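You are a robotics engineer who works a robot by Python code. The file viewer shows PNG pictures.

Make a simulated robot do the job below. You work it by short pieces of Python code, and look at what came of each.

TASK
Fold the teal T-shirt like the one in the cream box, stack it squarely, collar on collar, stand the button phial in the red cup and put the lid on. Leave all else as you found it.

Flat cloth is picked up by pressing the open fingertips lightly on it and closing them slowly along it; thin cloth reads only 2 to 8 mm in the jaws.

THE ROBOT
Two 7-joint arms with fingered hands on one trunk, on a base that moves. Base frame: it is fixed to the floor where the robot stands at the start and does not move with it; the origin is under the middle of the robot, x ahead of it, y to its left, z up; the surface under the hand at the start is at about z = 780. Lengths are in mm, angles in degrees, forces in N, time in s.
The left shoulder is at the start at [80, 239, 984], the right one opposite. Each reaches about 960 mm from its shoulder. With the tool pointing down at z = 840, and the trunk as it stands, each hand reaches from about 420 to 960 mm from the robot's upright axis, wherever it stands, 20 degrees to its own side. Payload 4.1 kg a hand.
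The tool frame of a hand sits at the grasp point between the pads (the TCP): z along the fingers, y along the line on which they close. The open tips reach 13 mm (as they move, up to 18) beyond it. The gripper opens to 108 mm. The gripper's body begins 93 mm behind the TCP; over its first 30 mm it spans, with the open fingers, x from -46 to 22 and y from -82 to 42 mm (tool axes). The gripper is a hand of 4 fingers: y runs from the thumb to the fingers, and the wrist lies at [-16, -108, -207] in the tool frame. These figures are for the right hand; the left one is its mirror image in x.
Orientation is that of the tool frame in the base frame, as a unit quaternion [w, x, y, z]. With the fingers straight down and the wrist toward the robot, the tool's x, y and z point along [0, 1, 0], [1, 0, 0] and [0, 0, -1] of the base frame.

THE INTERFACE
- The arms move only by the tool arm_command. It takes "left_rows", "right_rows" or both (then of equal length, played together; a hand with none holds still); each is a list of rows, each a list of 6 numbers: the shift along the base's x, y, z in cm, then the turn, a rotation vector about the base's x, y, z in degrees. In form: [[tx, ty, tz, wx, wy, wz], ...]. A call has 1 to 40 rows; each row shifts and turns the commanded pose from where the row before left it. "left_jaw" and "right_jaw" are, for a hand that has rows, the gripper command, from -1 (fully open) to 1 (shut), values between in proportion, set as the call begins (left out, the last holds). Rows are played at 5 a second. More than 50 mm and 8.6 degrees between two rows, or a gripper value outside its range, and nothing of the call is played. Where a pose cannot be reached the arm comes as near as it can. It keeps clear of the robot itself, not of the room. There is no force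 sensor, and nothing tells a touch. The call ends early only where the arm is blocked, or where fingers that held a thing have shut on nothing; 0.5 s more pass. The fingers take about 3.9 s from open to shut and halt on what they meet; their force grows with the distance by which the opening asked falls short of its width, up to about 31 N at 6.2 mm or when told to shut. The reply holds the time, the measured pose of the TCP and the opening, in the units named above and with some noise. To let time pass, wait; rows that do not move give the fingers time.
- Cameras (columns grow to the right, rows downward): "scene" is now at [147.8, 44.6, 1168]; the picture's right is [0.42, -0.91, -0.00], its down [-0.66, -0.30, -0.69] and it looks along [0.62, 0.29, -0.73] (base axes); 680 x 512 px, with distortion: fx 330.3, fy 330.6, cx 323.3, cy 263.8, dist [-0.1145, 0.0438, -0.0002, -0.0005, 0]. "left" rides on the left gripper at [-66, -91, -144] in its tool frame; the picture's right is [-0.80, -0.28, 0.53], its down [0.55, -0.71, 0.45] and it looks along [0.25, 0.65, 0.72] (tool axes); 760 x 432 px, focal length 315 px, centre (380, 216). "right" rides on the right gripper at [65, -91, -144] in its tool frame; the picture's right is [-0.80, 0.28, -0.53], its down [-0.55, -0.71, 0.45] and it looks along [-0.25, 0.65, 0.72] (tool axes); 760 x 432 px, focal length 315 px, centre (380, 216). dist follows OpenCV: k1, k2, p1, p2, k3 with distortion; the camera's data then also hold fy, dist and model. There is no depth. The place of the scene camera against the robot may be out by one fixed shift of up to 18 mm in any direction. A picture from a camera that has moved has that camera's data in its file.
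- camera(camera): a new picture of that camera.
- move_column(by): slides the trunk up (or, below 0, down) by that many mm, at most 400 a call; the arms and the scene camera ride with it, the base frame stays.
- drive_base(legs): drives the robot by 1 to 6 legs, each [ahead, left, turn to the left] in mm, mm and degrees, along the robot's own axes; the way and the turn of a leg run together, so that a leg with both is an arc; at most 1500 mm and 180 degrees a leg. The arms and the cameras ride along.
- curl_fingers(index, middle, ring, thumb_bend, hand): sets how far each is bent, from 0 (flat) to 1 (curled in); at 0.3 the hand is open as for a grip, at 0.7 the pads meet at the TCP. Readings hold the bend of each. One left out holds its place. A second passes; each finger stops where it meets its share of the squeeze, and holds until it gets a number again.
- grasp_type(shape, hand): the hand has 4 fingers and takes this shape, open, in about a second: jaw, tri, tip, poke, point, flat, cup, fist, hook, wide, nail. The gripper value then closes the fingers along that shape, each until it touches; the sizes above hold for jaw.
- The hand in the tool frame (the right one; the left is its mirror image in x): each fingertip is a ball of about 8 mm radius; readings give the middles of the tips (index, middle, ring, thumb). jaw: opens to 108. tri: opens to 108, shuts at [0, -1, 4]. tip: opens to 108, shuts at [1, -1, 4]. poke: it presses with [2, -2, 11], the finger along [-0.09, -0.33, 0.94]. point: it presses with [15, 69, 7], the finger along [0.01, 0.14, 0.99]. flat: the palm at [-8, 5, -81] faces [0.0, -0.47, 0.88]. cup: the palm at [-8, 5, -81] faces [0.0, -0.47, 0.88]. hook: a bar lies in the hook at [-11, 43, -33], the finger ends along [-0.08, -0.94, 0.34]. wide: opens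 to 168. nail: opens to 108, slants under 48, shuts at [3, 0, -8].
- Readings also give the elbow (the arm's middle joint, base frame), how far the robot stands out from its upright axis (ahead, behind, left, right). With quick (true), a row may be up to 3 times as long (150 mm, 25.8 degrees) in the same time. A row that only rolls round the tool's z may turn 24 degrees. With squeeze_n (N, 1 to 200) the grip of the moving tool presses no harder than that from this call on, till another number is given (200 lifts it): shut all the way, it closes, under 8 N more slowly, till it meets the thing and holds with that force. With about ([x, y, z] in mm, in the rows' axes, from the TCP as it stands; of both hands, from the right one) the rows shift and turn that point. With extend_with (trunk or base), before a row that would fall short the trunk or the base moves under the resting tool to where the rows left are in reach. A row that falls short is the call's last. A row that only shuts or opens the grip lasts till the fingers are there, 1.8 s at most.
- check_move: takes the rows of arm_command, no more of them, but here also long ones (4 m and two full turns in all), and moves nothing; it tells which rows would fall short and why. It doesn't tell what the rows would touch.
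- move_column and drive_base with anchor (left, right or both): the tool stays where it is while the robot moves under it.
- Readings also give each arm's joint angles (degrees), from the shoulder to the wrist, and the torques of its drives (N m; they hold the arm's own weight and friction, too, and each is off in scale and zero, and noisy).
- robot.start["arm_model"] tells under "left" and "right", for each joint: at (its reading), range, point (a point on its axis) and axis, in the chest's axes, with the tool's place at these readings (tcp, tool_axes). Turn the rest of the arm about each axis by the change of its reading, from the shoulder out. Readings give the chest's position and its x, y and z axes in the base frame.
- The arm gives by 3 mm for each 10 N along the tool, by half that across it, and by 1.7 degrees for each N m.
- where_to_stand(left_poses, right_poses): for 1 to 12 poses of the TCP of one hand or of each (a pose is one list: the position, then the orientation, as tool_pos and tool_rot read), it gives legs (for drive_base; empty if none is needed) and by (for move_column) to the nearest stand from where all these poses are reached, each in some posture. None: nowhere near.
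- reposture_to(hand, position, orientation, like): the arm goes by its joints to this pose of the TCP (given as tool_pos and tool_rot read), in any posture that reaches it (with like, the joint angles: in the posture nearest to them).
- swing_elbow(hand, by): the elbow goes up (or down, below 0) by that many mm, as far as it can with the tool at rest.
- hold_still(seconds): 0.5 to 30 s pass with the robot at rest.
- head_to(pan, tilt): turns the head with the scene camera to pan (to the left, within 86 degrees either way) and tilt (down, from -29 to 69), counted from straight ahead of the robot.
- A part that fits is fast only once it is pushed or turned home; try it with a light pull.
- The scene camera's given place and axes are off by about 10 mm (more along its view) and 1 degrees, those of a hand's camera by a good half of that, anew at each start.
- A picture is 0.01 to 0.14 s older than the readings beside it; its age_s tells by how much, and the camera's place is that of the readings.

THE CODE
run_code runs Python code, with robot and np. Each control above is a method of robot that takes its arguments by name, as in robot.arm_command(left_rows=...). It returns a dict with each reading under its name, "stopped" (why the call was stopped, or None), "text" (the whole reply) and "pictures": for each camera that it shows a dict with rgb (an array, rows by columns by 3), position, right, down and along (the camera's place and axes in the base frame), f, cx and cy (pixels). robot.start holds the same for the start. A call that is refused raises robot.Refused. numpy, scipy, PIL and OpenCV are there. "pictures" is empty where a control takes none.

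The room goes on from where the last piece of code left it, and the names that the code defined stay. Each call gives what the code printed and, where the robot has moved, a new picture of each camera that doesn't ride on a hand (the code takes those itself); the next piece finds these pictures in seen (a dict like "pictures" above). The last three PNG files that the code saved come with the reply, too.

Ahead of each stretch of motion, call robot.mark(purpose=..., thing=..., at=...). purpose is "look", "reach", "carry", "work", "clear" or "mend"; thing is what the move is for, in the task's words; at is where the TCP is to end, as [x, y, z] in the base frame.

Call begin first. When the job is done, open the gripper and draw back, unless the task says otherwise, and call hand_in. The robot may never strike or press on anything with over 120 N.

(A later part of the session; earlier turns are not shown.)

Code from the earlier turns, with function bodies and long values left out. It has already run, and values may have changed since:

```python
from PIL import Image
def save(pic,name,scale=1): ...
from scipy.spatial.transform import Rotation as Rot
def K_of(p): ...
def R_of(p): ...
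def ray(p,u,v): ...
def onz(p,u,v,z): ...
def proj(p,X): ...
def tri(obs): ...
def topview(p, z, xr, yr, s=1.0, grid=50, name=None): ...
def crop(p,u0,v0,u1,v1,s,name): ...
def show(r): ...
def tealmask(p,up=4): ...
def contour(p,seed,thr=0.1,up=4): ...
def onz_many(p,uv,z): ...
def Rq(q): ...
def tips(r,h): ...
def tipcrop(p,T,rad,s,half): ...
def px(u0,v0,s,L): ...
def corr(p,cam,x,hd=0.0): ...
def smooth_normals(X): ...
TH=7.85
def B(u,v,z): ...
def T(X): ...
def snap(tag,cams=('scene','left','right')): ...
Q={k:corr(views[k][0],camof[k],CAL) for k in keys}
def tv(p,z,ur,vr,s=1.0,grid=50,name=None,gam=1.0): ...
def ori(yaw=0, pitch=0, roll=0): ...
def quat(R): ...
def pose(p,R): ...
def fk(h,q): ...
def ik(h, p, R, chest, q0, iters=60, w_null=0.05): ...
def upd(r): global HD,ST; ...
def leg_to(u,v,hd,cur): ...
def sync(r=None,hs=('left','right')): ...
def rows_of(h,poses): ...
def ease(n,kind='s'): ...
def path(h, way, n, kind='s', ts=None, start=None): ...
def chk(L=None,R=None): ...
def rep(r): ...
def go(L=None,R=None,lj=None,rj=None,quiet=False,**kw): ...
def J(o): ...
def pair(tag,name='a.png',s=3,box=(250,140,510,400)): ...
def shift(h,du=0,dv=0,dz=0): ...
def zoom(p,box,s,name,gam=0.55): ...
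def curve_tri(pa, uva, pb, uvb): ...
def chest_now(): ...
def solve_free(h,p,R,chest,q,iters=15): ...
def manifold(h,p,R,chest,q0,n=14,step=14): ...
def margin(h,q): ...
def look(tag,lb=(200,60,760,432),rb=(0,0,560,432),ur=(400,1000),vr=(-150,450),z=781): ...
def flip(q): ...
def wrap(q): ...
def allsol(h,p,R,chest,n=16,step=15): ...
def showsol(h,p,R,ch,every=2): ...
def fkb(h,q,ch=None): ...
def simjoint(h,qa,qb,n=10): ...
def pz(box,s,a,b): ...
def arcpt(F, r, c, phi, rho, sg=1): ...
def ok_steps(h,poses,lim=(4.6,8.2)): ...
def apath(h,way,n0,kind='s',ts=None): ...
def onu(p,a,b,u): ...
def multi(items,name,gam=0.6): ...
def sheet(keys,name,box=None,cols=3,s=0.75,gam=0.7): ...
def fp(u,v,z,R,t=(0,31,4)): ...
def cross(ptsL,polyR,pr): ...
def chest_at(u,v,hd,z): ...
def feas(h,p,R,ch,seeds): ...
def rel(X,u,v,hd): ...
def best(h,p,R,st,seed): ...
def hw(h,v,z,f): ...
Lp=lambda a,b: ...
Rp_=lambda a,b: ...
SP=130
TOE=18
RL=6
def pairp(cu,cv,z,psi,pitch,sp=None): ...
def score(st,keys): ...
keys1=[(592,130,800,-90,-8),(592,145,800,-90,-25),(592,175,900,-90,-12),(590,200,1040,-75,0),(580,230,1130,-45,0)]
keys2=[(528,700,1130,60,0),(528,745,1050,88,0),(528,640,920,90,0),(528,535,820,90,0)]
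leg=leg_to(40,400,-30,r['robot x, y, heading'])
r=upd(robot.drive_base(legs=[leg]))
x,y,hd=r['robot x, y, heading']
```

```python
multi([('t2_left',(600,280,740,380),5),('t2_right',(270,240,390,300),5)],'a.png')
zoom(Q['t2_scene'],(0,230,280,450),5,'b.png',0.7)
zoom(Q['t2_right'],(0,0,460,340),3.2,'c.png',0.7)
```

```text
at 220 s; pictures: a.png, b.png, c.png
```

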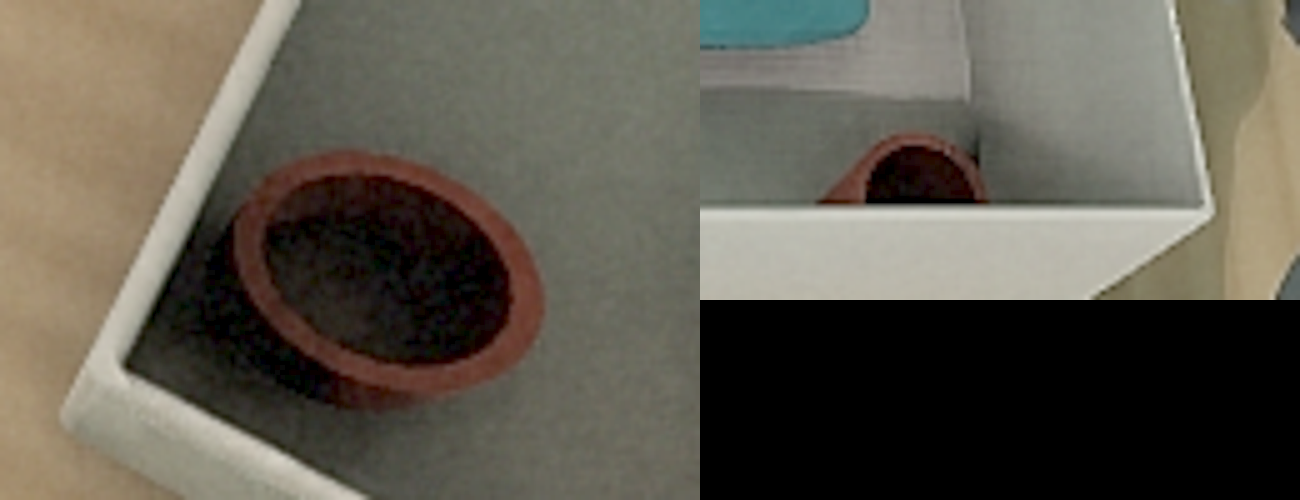

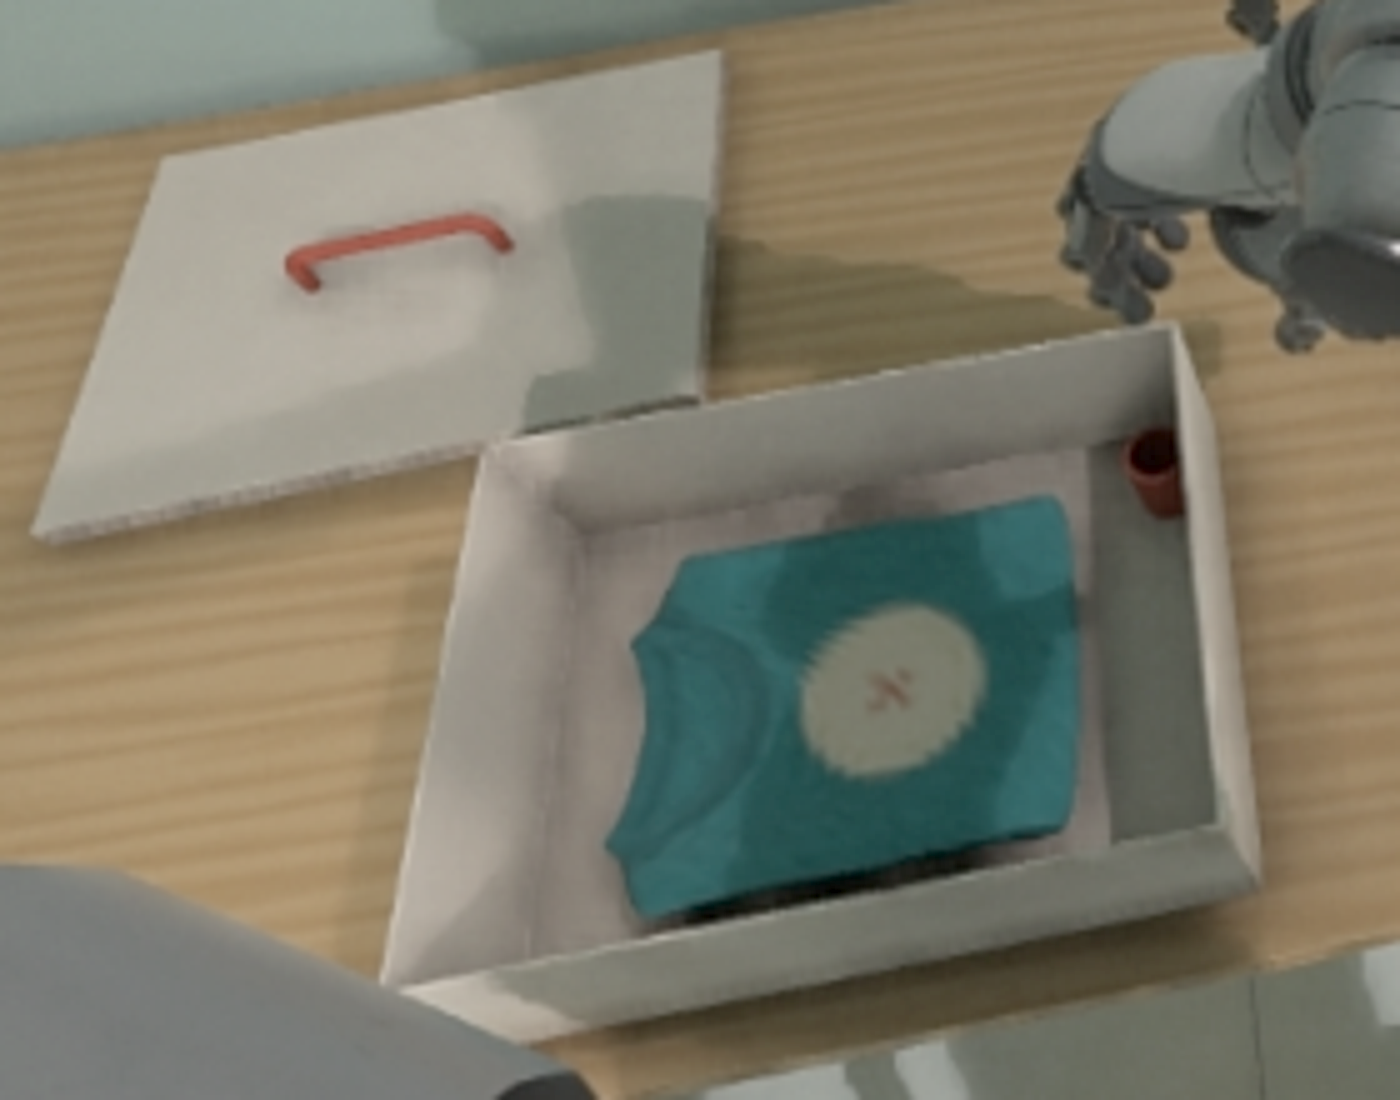

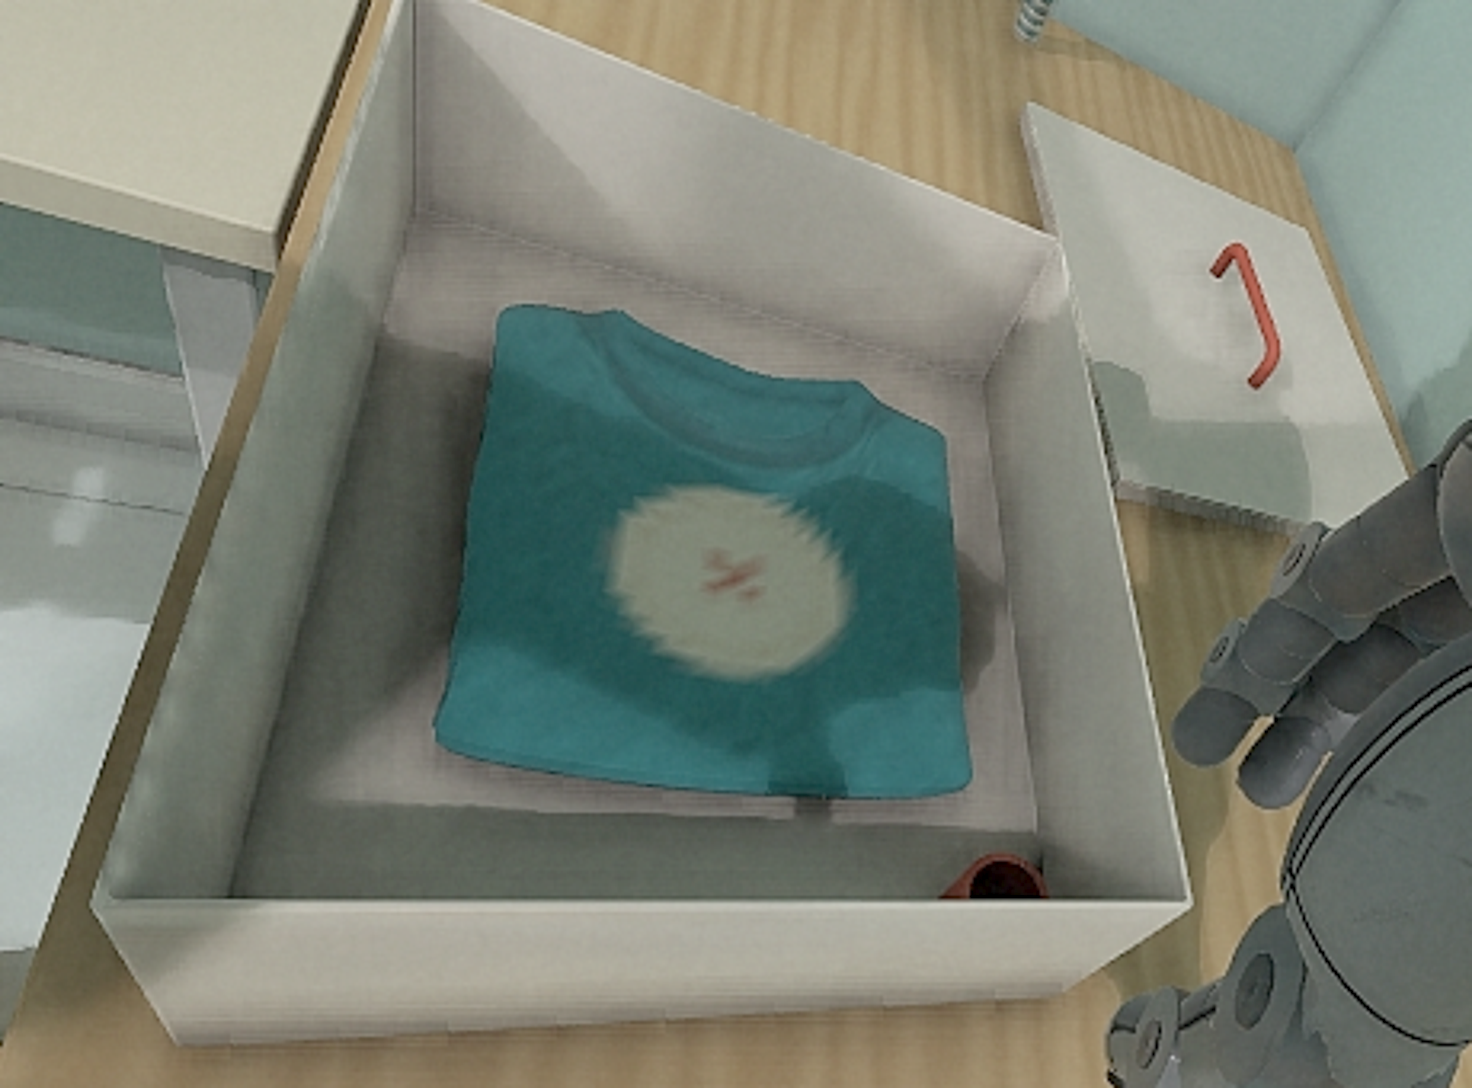

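```python
pl,pr,ps=Q['t2_left'],Q['t2_right'],Q['t2_scene']
Lp=lambda a,b:(pl,600+a/5-0.4,280+b/5-0.4); R5=lambda a,b:(pr,270+(a-700)/5-0.4,240+b/5-0.4); R3=lambda a,b:(pr,a/3.2-0.35,b/3.2-0.35); Sp=lambda a,b:(ps,a/5-0.4,230+b/5-0.4)
M={}
for nm,obs in [('cup rim centre',[Lp(388,270),R5(921,195),Sp(1157,455)]),('box FR',[Lp(68,412),R3(1192,905),Sp(1177,322)]),('box NR',[R3(92,905),Sp(1222,826)]),('box FL',[R3(1057,238),Sp(483,445)]),
  ('tip near',[R3(620,310),Sp(606,847)]),('tip far',[R3(858,381),Sp(631,642)]),('sh far',[R3(943,435),Sp(686,557)]),('print',[R3(735,575),Sp(890,692)]),('fold far',[R3(968,785),Sp(1058,497)]),('fold near',[R3(437,740),Sp(1065,830)]),
  ('lid NL',[R3(1028,101),Sp(35,530)]),('lid FL',[R3(1305,227),Sp(163,158)]),('lid NR',[R3(1117,481),Sp(700,398)]),('handle footL',[R3(1217,271),Sp(311,286)]),('handle footR',[R3(1256,382),Sp(506,245)])]:
    X,res=tri(obs); M[nm]=T(X); print(nm,T(X),res)
from scipy.optimize import least_squares
rimL=[(233,240),(270,175),(340,150),(440,172),(520,230),(545,300),(515,360),(440,392),(350,382),(270,320)]
for z in (825,830,835,840):
    pts=np.array([T(onz(*Lp(*a),z))[:2] for a in rimL]); f=least_squares(lambda x:np.linalg.norm(pts-x[:2],axis=1)-x[2],[*pts.mean(0),15]); print(z,f.x,np.abs(f.fun).max())
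```

```text
cup rim centre [612.1 471.7 824.8] [1.6 1.5 3.1]
box FR [655.8 448.5 873.1] [0.7 2.5 2.9]
box NR [404.1 447.8 880.5] [1.9 1.9]
box FL [649.6 777.8 880.7] [1.1 1.1]
tip near [480.3 742.2 792.4] [1.6 1.6]
tip far [579.6 739.5 794.1] [0.4 0.4]
sh far [617.4 713.  800. ] [0. 0.]
print [526.5 609.3 799. ] [1.4 1.4]
fold far [609.8 523.3 806.1] [0.8 0.8]
fold near [445.3 531.1 794.8] [1.9 1.9]
lid NL [ 708.7 1065.1  792.6] [0.3 0.3]
lid FL [ 964.9 1076.   793.8] [1.3 1.3]
lid NR [714.7 716.1 797.2] [0.6 0.6]
handle footL [842.6 956.3 793.8] [0. 0.]
handle footR [844.7 842.2 797.3] [0.3 0.3]
825 [612.3 472.8  16.5] 0.6486175086613422
830 [613.4 472.4  16.2] 0.6383127379986888
835 [614.4 472.   15.9] 0.6280079671905359
840 [615.5 471.6  15.7] 0.6177031963377839
at 220 s; pictures: none, as the robot has not moved
```

```python
CU=590
hl,hr=pairp(CU,128,842,-90,-10)
n=22
L=path('left',[(B(705,260,965),ori(-116,-3,-2)),(B(680,150,885),ori(-110,-8,-5)),hl],n,'s',[0.35,0.72,1])
R=path('right',[(B(520,300,965),ori(15,-3,2)),(B(490,165,890),ori(-45,-8,5)),hr],n,'s',[0.35,0.75,1])
print(ok_steps('left',L),ok_steps('right',R))
ext=[pairp(CU,130,800,-90,-8),pairp(CU,145,800,-90,-25),pairp(CU,175,900,-90,-12),pairp(CU+10,190,1040,-78,0),pairp(CU+25,185,1135,-60,0)]
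c=chk(L+[e[0] for e in ext],R+[e[1] for e in ext])
print({k:v for k,v in c.items() if k not in('text','pictures')})
```

```text
True False
left_rows 27 max step 14.31 18.0
right_rows 27 max step 14.05 18.0
every row is in reach
left fingertips at the last pose, as now bent (base frame): [[638.0, 275.0, 1132.0], [655.0, 281.0, 1130.0], [671.0, 287.0, 1132.0], [626.0, 342.0, 1132.0]]
right fingertips at the last pose, as now bent (base frame): [[563.0, 218.0, 1132.0], [554.0, 202.0, 1130.0], [545.0, 188.0, 1132.0], [503.0, 245.0, 1132.0]]
{'stopped': None, 'every row is in reach': '', 'left fingertips at the last pose, as now bent (base frame)': [[638.0, 275.0, 1132.0], [655.0, 281.0, 1130.0], [671.0, 287.0, 1132.0], [626.0, 342.0, 1132.0]], 'right fingertips at the last pose, as now bent (base frame)': [[563.0, 218.0, 1132.0], [554.0, 202.0, 1130.0], [545.0, 188.0, 1132.0], [503.0, 245.0, 1132.0]]}
at 220 s; pictures: scene
```

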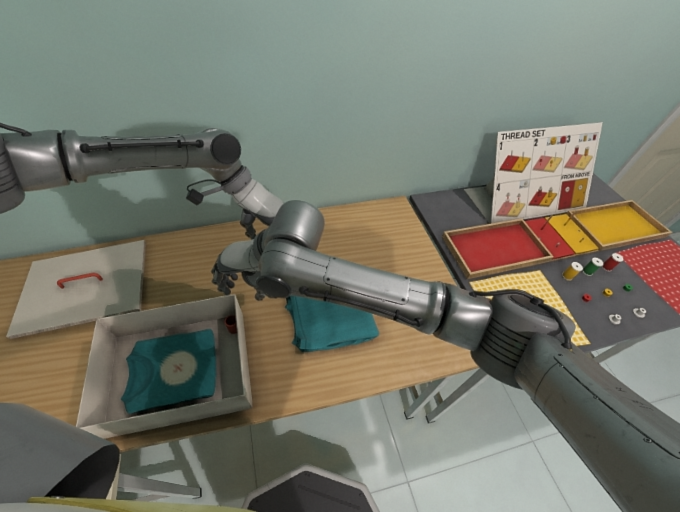

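```python
def restand(pose_,s_from,s_to):
    # pose given for a robot at s_from (u,v,hd) -> same robot-relative pose for a robot at s_to
    Rz=Rot.from_euler('z',s_to[2]-s_from[2],degrees=True).as_matrix()
    return (B(s_to[0],s_to[1],0)+Rz@(pose_[0]-B(s_from[0],s_from[1],0)),Rz@pose_[1])
S1=(41.6,403.8,-31.1); S2=(50,200,45)
carry=pairp(CU+25,185,1135,-60,0)
print('after the drive',[T(restand(p,S1,S2)[0]) for p in carry])
lay=[pairp(470,720,1130,50,0),pairp(528,745,1060,88,0),pairp(528,745,1035,90,0),pairp(528,640,920,90,0),pairp(528,535,820,90,0)]
La=[hl]+[e[0] for e in ext]+[restand(e[0],S2,S1) for e in lay]; Ra=[hr]+[e[1] for e in ext]+[restand(e[1],S2,S1) for e in lay]
c=chk(L[::2]+La,R[::2]+Ra)
```

```text
after the drive [array([ 382.1,  766.5, 1135. ]), array([ 418.2,  641.6, 1135. ])]
left_rows 22 max step 15.57 38.0
right_rows 22 max step 15.57 38.0
every row is in reach
left fingertips at the last pose, as now bent (base frame): [[483.0, 141.0, 817.0], [482.0, 159.0, 815.0], [481.0, 177.0, 817.0], [416.0, 148.0, 816.0]]
right fingertips at the last pose, as now bent (base frame): [[517.0, 53.0, 817.0], [529.0, 40.0, 815.0], [541.0, 27.0, 818.0], [474.0, 3.0, 817.0]]
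at 220 s; pictures: scene
```

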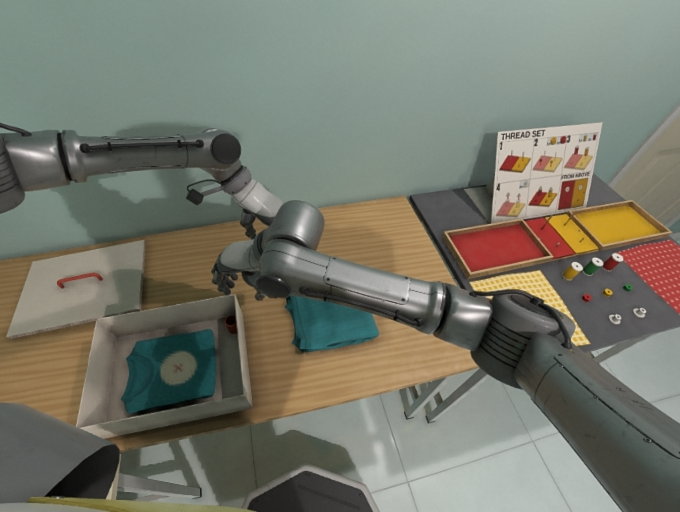

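```python
for n in range(22,34):
    R=path('right',[(B(520,300,965),ori(15,-3,2)),(B(490,165,890),ori(-45,-8,5)),hr],n,'s',[0.34,0.78,1])
    if ok_steps('right',R): break
L=path('left',[(B(705,260,965),ori(-116,-3,-2)),(B(680,150,885),ori(-110,-8,-5)),hl],n,'s',[0.34,0.74,1])
c=chk(L,R)
if 'every row' in c['text']:
    robot.mark(purpose='reach',thing='teal T-shirt (fold of the packet)',at=hr[0].round().tolist())
    r=go(L=L,R=R)
    look('t3',lb=(200,0,760,432),ur=(440,760),vr=(-20,400),z=790)
```

```text
left_rows 24 max step 2.28 1.25
right_rows 24 max step 2.27 8.01
every row is in reach
left fingertips at the last pose, as now bent (base frame): [[617.0, 188.0, 833.0], [634.0, 185.0, 831.0], [651.0, 182.0, 834.0], [639.0, 251.0, 845.0]]
right fingertips at the last pose, as now bent (base frame): [[523.0, 175.0, 833.0], [507.0, 167.0, 831.0], [492.0, 159.0, 834.0], [485.0, 228.0, 845.0]]
t 225.8 stopped None
left uvz [654.6 130.6 842. ] err [-0.4  2.6  0. ] rerr [-0.   0.1  0.1] open 50.3 elbow [ 562.  455. 1225.] q [59, 25, -78, 60, 95, -48, -40]
    tips [[-7.6, 32.8, 4.5], [9.6, 33.5, 3.8], [27.4, 33.2, -0.1], [2.7, -34.0, 2.9]] z [832.7 831.5 833.5 844.8]
right uvz [524.6 129.6 841.9] err [-0.4  1.6 -0.1] rerr [0.  0.3 0. ] open 49.9 elbow [ 138.  105. 1045.] q [23, 0, -51, 81, -10, -92, 99]
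    tips [[7.8, 32.2, 3.8], [-10.1, 32.5, 4.0], [-27.5, 32.4, -0.2], [-2.7, -33.2, 2.7]] z [833.3 831.3 833.7 844.8]
at 226 s; pictures: scene, a.png, b.png, c.png
```

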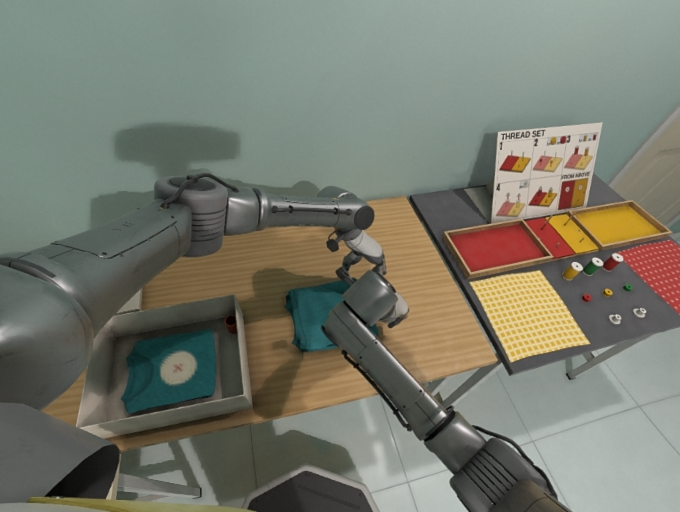

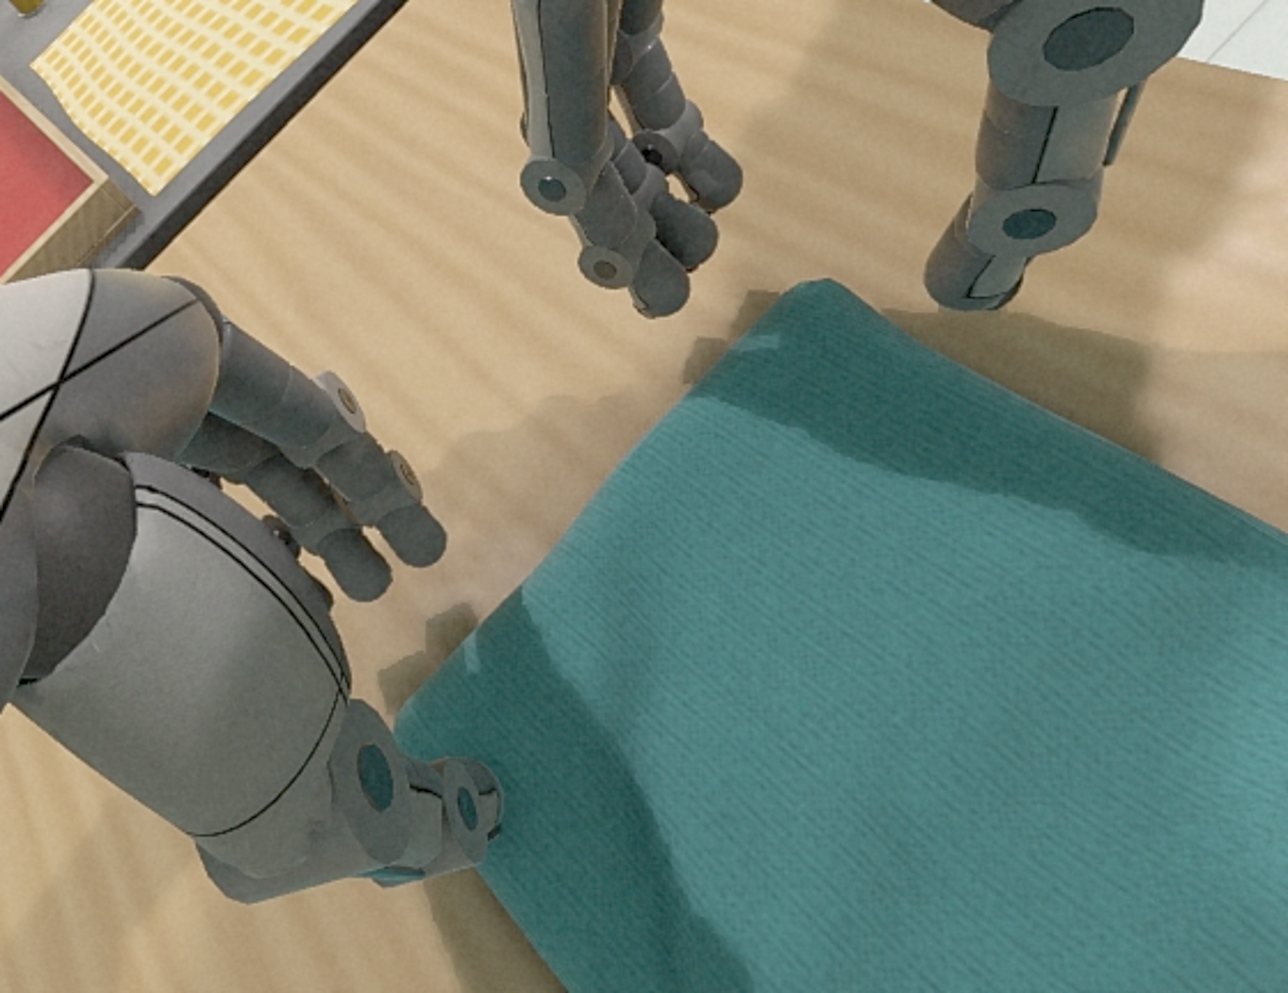

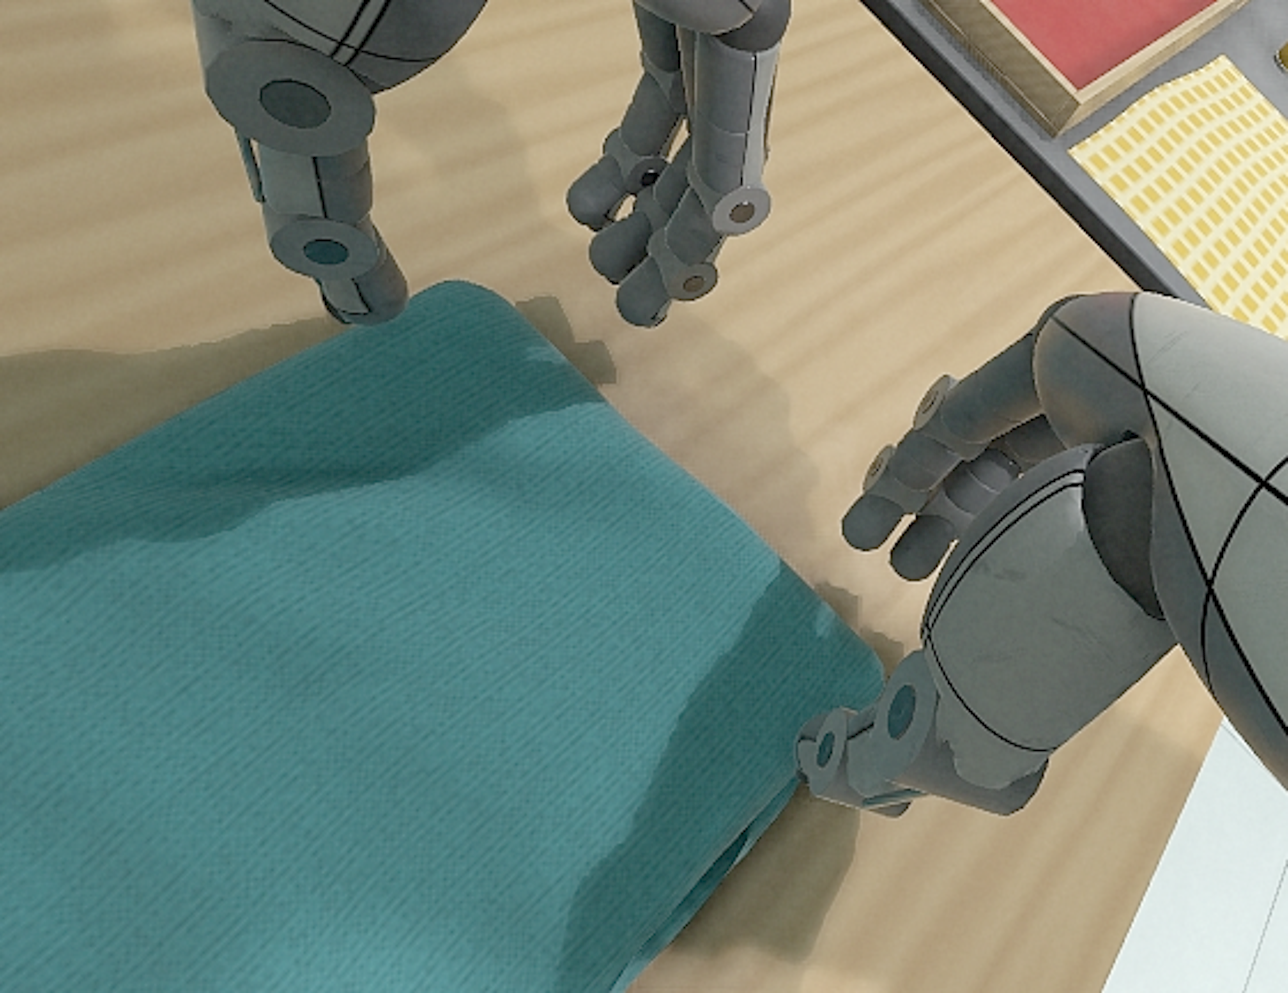

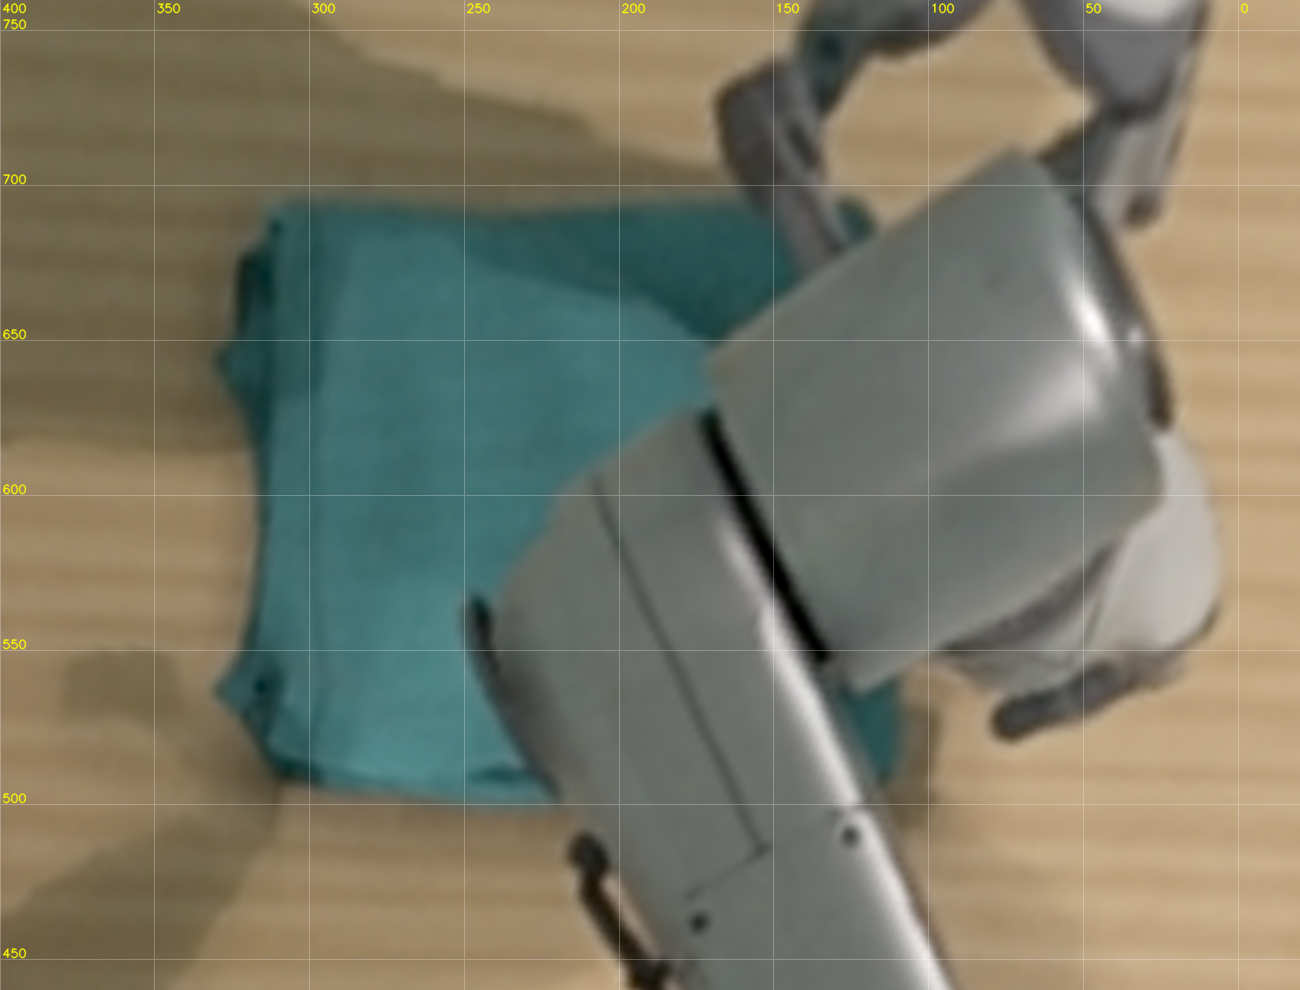

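```python
pl,pr,ps=Q['t3_left'],Q['t3_right'],Q['t3_scene']
print(T(pl['position']),T(pr['position']))
Lp=lambda a,b:(pl,200+a/2.3,b/2.3); Rp_=lambda a,b:(pr,a/2.3,b/2.3)
for nm,a,b in [('far corner',(397,722),(487,288)),('near corner',(812,281),(882,665))]:
    X,res=tri([Lp(*a),Rp_(*b)]); print(nm,T(X),res)
tv(pl,800,(480,710),(80,240),4,10,'a.png',0.6); tv(pr,800,(480,710),(80,240),4,10,'b.png',0.6)
A=Image.open('a.png');B_=Image.open('b.png'); S_=Image.new('RGB',(A.width*2,A.height)); S_.paste(A,(0,0)); S_.paste(B_,(A.width,0)); S_.save('c.png')
zoom(Q['s4_scene'],(300,260,400,370),6,'d.png',0.7) if False else None
zoom(Q['t2_scene'],(280,280,400,370),8,'d.png',0.7)
```

```text
[628.  201.1 998.9] [ 548.8  211.8 1016.8]
far corner [676.8 124.  804.5] [0.5 0.5]
near corner [508.  122.2 810.4] [1.4 1.4]
at 226 s; pictures: b.png, c.png, d.png
```

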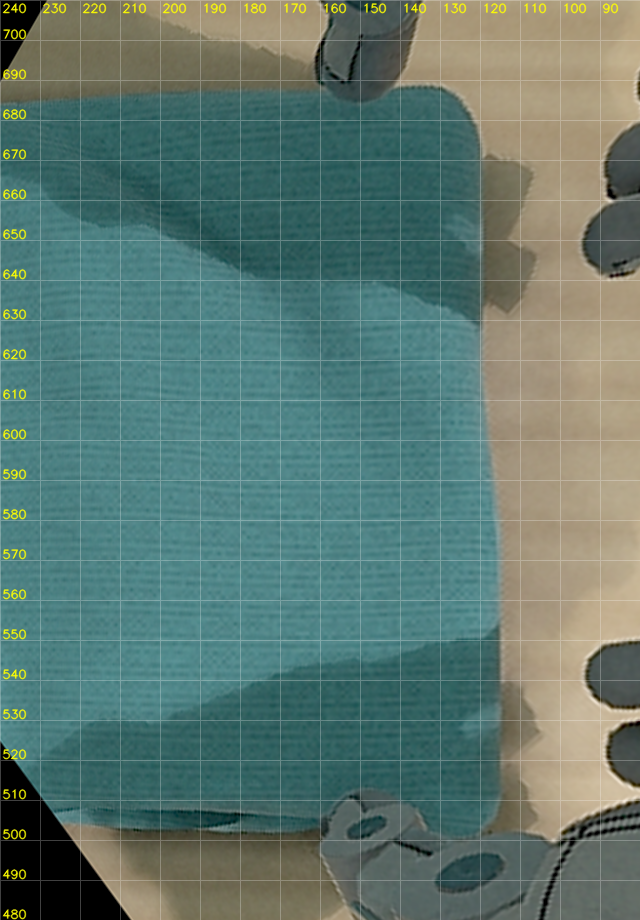

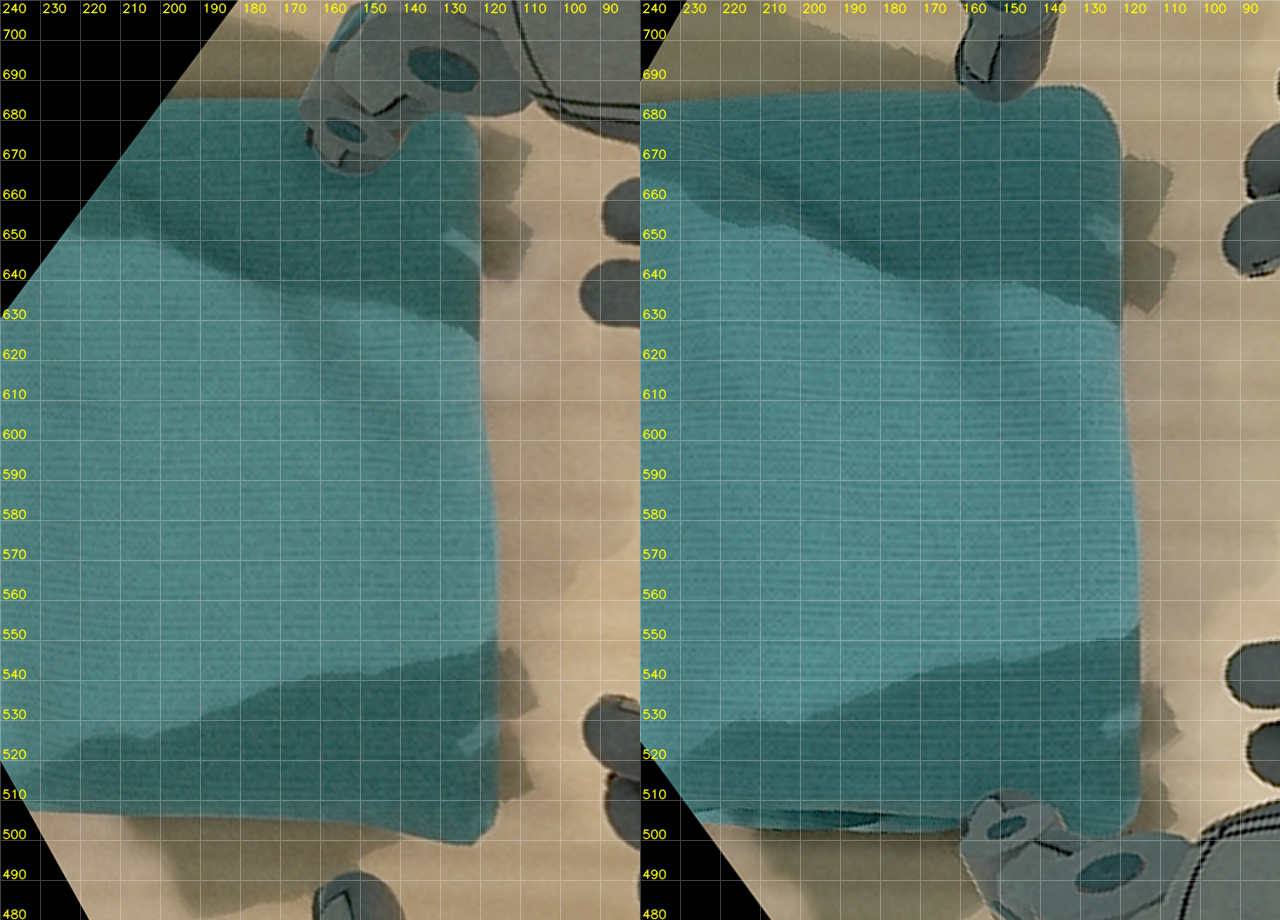

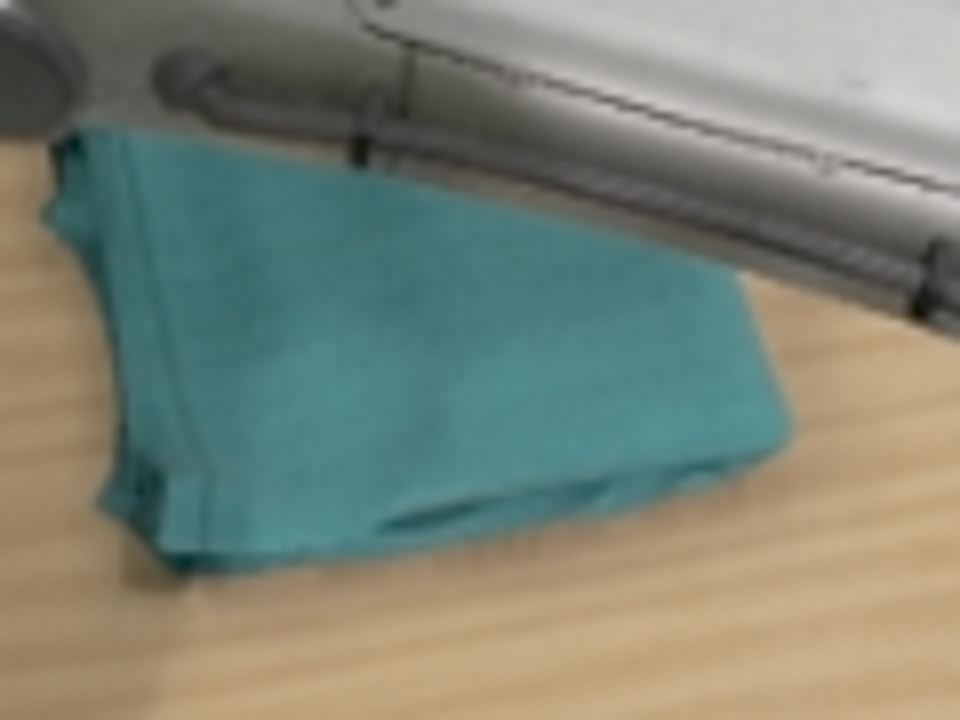

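```python
FV={'left':121,'right':117.5}; CU=593
def fpair(dv,z,pitch,du=56,t=(0,33,4.1)):
    Rl=ori(-90-TOE,pitch,-RL); Rr=ori(-90+TOE,pitch,RL)
    return fp(CU+du,FV['left']+dv-2,z,Rl,t),fp(CU-du,FV['right']+dv-1.5,z,Rr,t)
W=[fpair(-24,808,-19),fpair(-17,790.3,-23),fpair(2,790.0,-24),fpair(19,790.0,-24)]
n=11; ts=[3,5,7.5,10.5]
L=path('left',[w[0] for w in W],n,'lin',ts); R=path('right',[w[1] for w in W],n,'lin',ts)
c=chk(L,R)
for h in ('left','right'): print(h,[T(x).round().tolist() for x in c[h+' fingertips at the last pose, as now bent (base frame)']])
if 'every row' in c['text']:
    robot.mark(purpose='reach',thing='teal T-shirt (fold of the packet)',at=R[-1][0].round().tolist())
    r=go(L=L,R=R)
    look('t4',lb=(200,0,760,432),ur=(440,760),vr=(-20,400),z=790)
```

```text
left_rows 11 max step 0.88 2.86
right_rows 11 max step 0.88 2.86
every row is in reach
left fingertips at the last pose, as now bent (base frame): [[616.0, 228.0, 791.0], [633.0, 226.0, 789.0], [650.0, 222.0, 791.0], [637.0, 287.0, 818.0]]
right fingertips at the last pose, as now bent (base frame): [[520.0, 212.0, 791.0], [504.0, 204.0, 789.0], [489.0, 196.0, 791.0], [484.0, 261.0, 818.0]]
left [[641.0, 142.0, 791.0], [658.0, 137.0, 789.0], [674.0, 131.0, 791.0], [670.0, 197.0, 818.0]]
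right [[544.0, 139.0, 791.0], [527.0, 133.0, 789.0], [511.0, 127.0, 791.0], [515.0, 192.0, 818.0]]
t 228.6 stopped None
left uvz [658.1 166.2 806.7] err [-0.1  1.2 -0.4] rerr [-0.3 -0.   0.1] open 50.3 elbow [ 549.  429. 1217.] q [60, 20, -85, 54, 88, -53, -33]
    tips [[-7.6, 32.8, 4.5], [9.6, 33.5, 3.8], [27.4, 33.2, -0.1], [2.7, -34.0, 2.9]] z [790.1 788.9 790.9 817.5]
right uvz [527.9 163.2 807. ] err [ 0.2  1.3 -0.1] rerr [0.  0.3 0.1] open 49.9 elbow [ 152.  101. 1052.] q [25, 0, -50, 75, 6, -87, 99]
    tips [[7.8, 32.2, 3.8], [-10.1, 32.5, 4.0], [-27.5, 32.4, -0.2], [-2.7, -33.2, 2.7]] z [791.1 789.2 791.5 817.9]
at 229 s; pictures: scene, a.png, b.png, c.png
```

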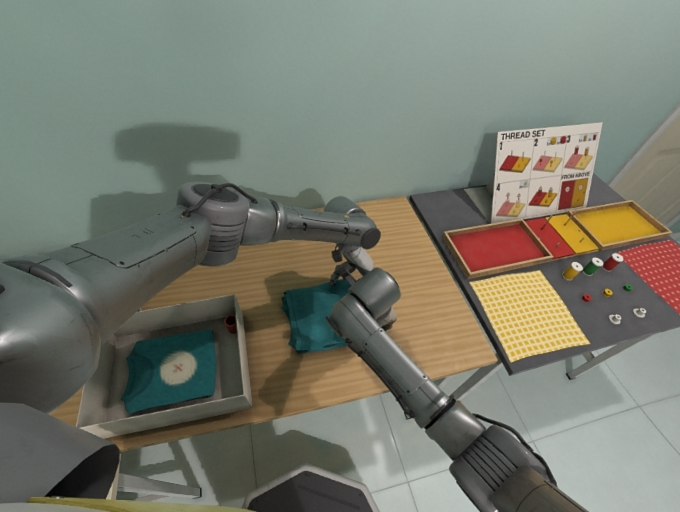

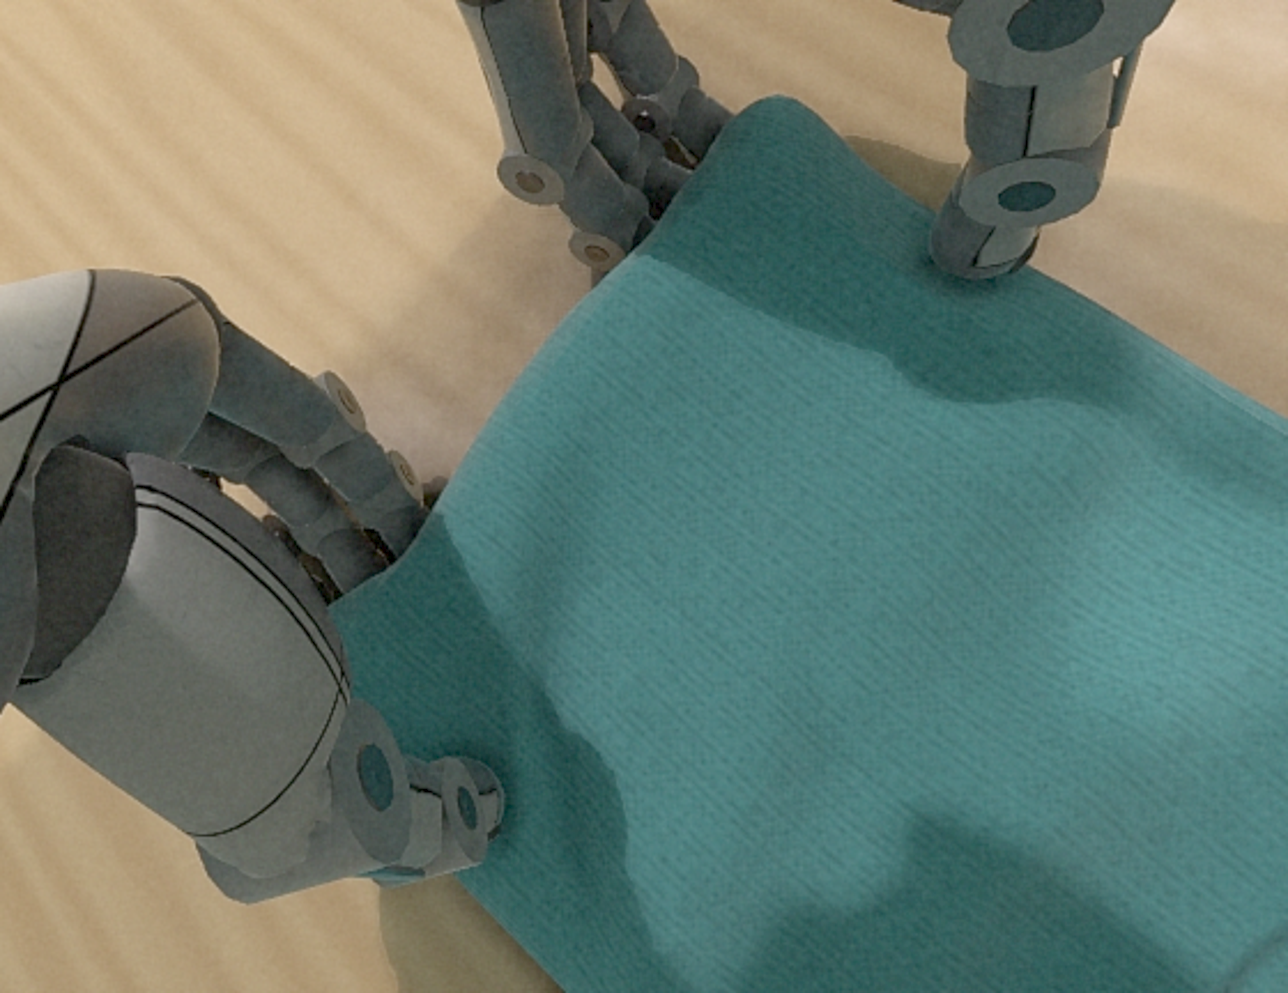

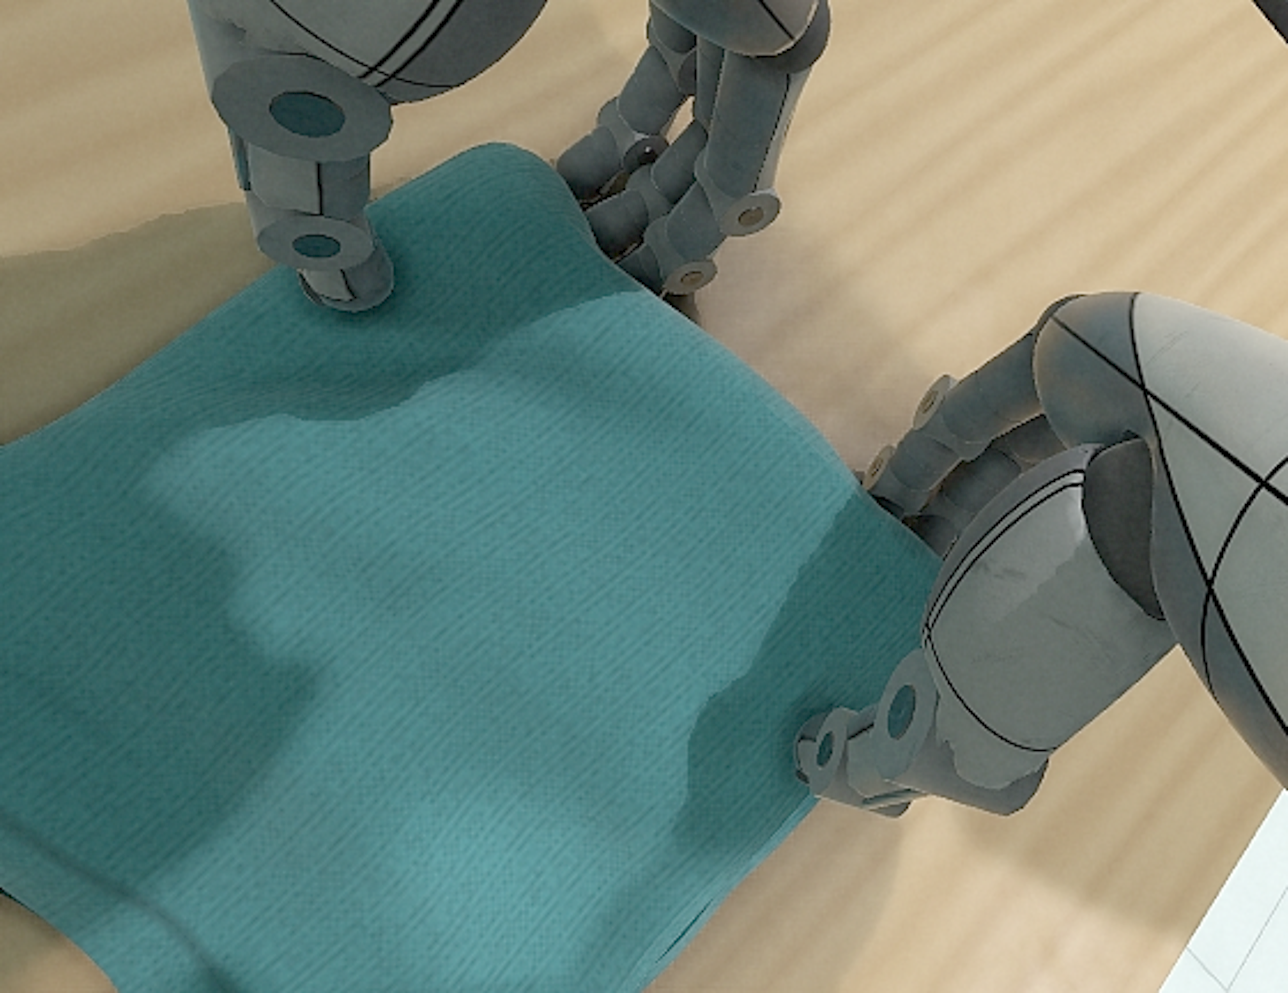

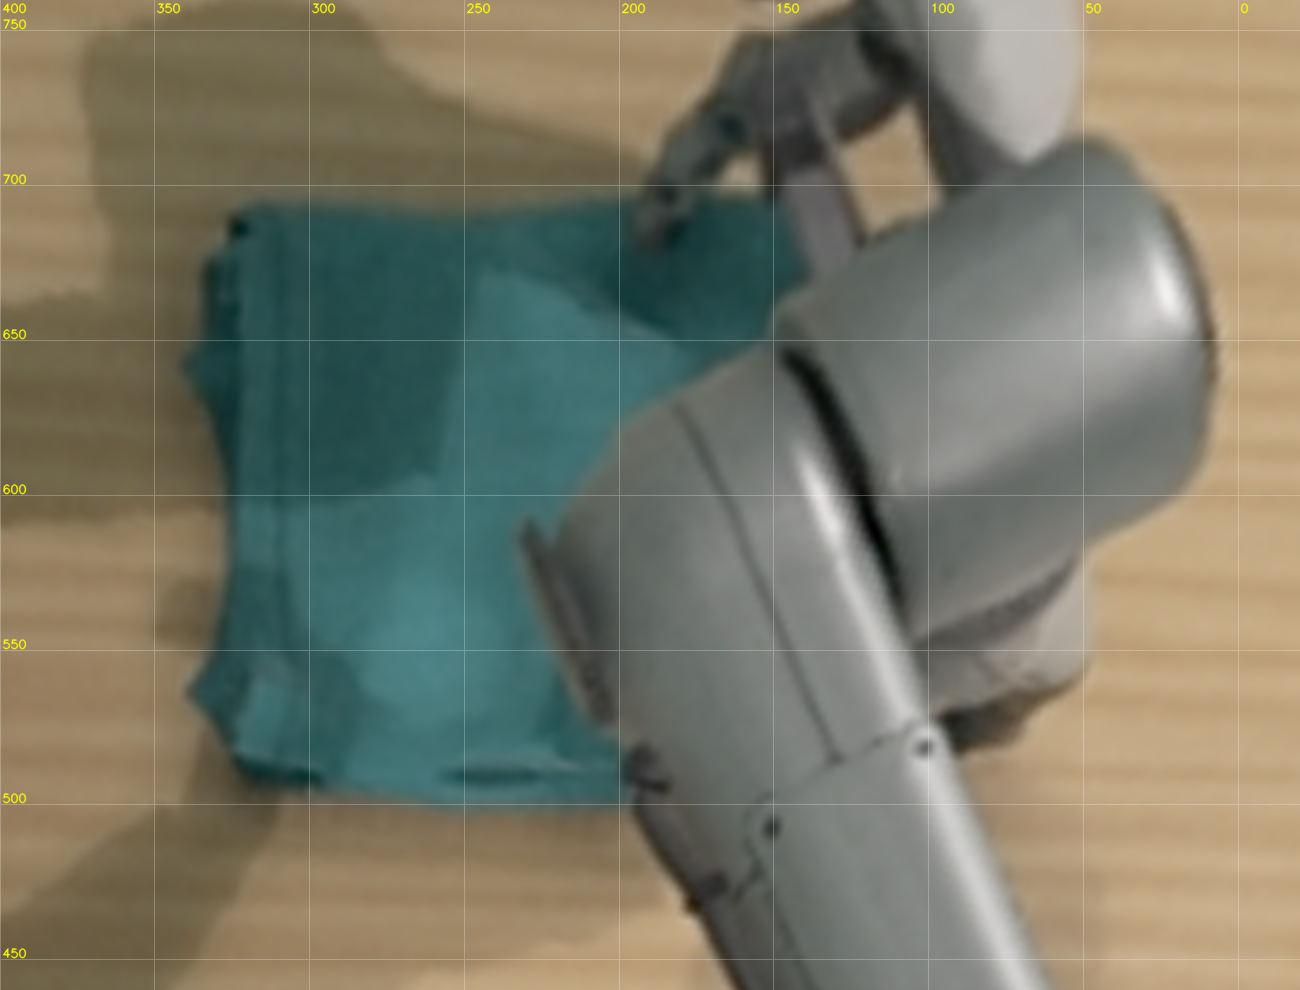

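```python
pl,pr=Q['t4_left'],Q['t4_right']
print(T(pl['position']),T(pr['position']))
tv(pl,806,(480,710),(80,240),4,10,'a.png',0.6); tv(pr,806,(480,710),(80,240),4,10,'b.png',0.6)
A=Image.open('a.png');B_=Image.open('b.png'); S_=Image.new('RGB',(A.width*2,A.height)); S_.paste(A,(0,0)); S_.paste(B_,(A.width,0)); S_.save('c.png')
multi([('t4_left',(400,10,600,160),4),('t4_right',(170,30,370,180),4)],'d.png',0.5)
```

```text
[618.5 199.7 972.7] [565.9 203.  993.5]
at 229 s; pictures: b.png, c.png, d.png
```

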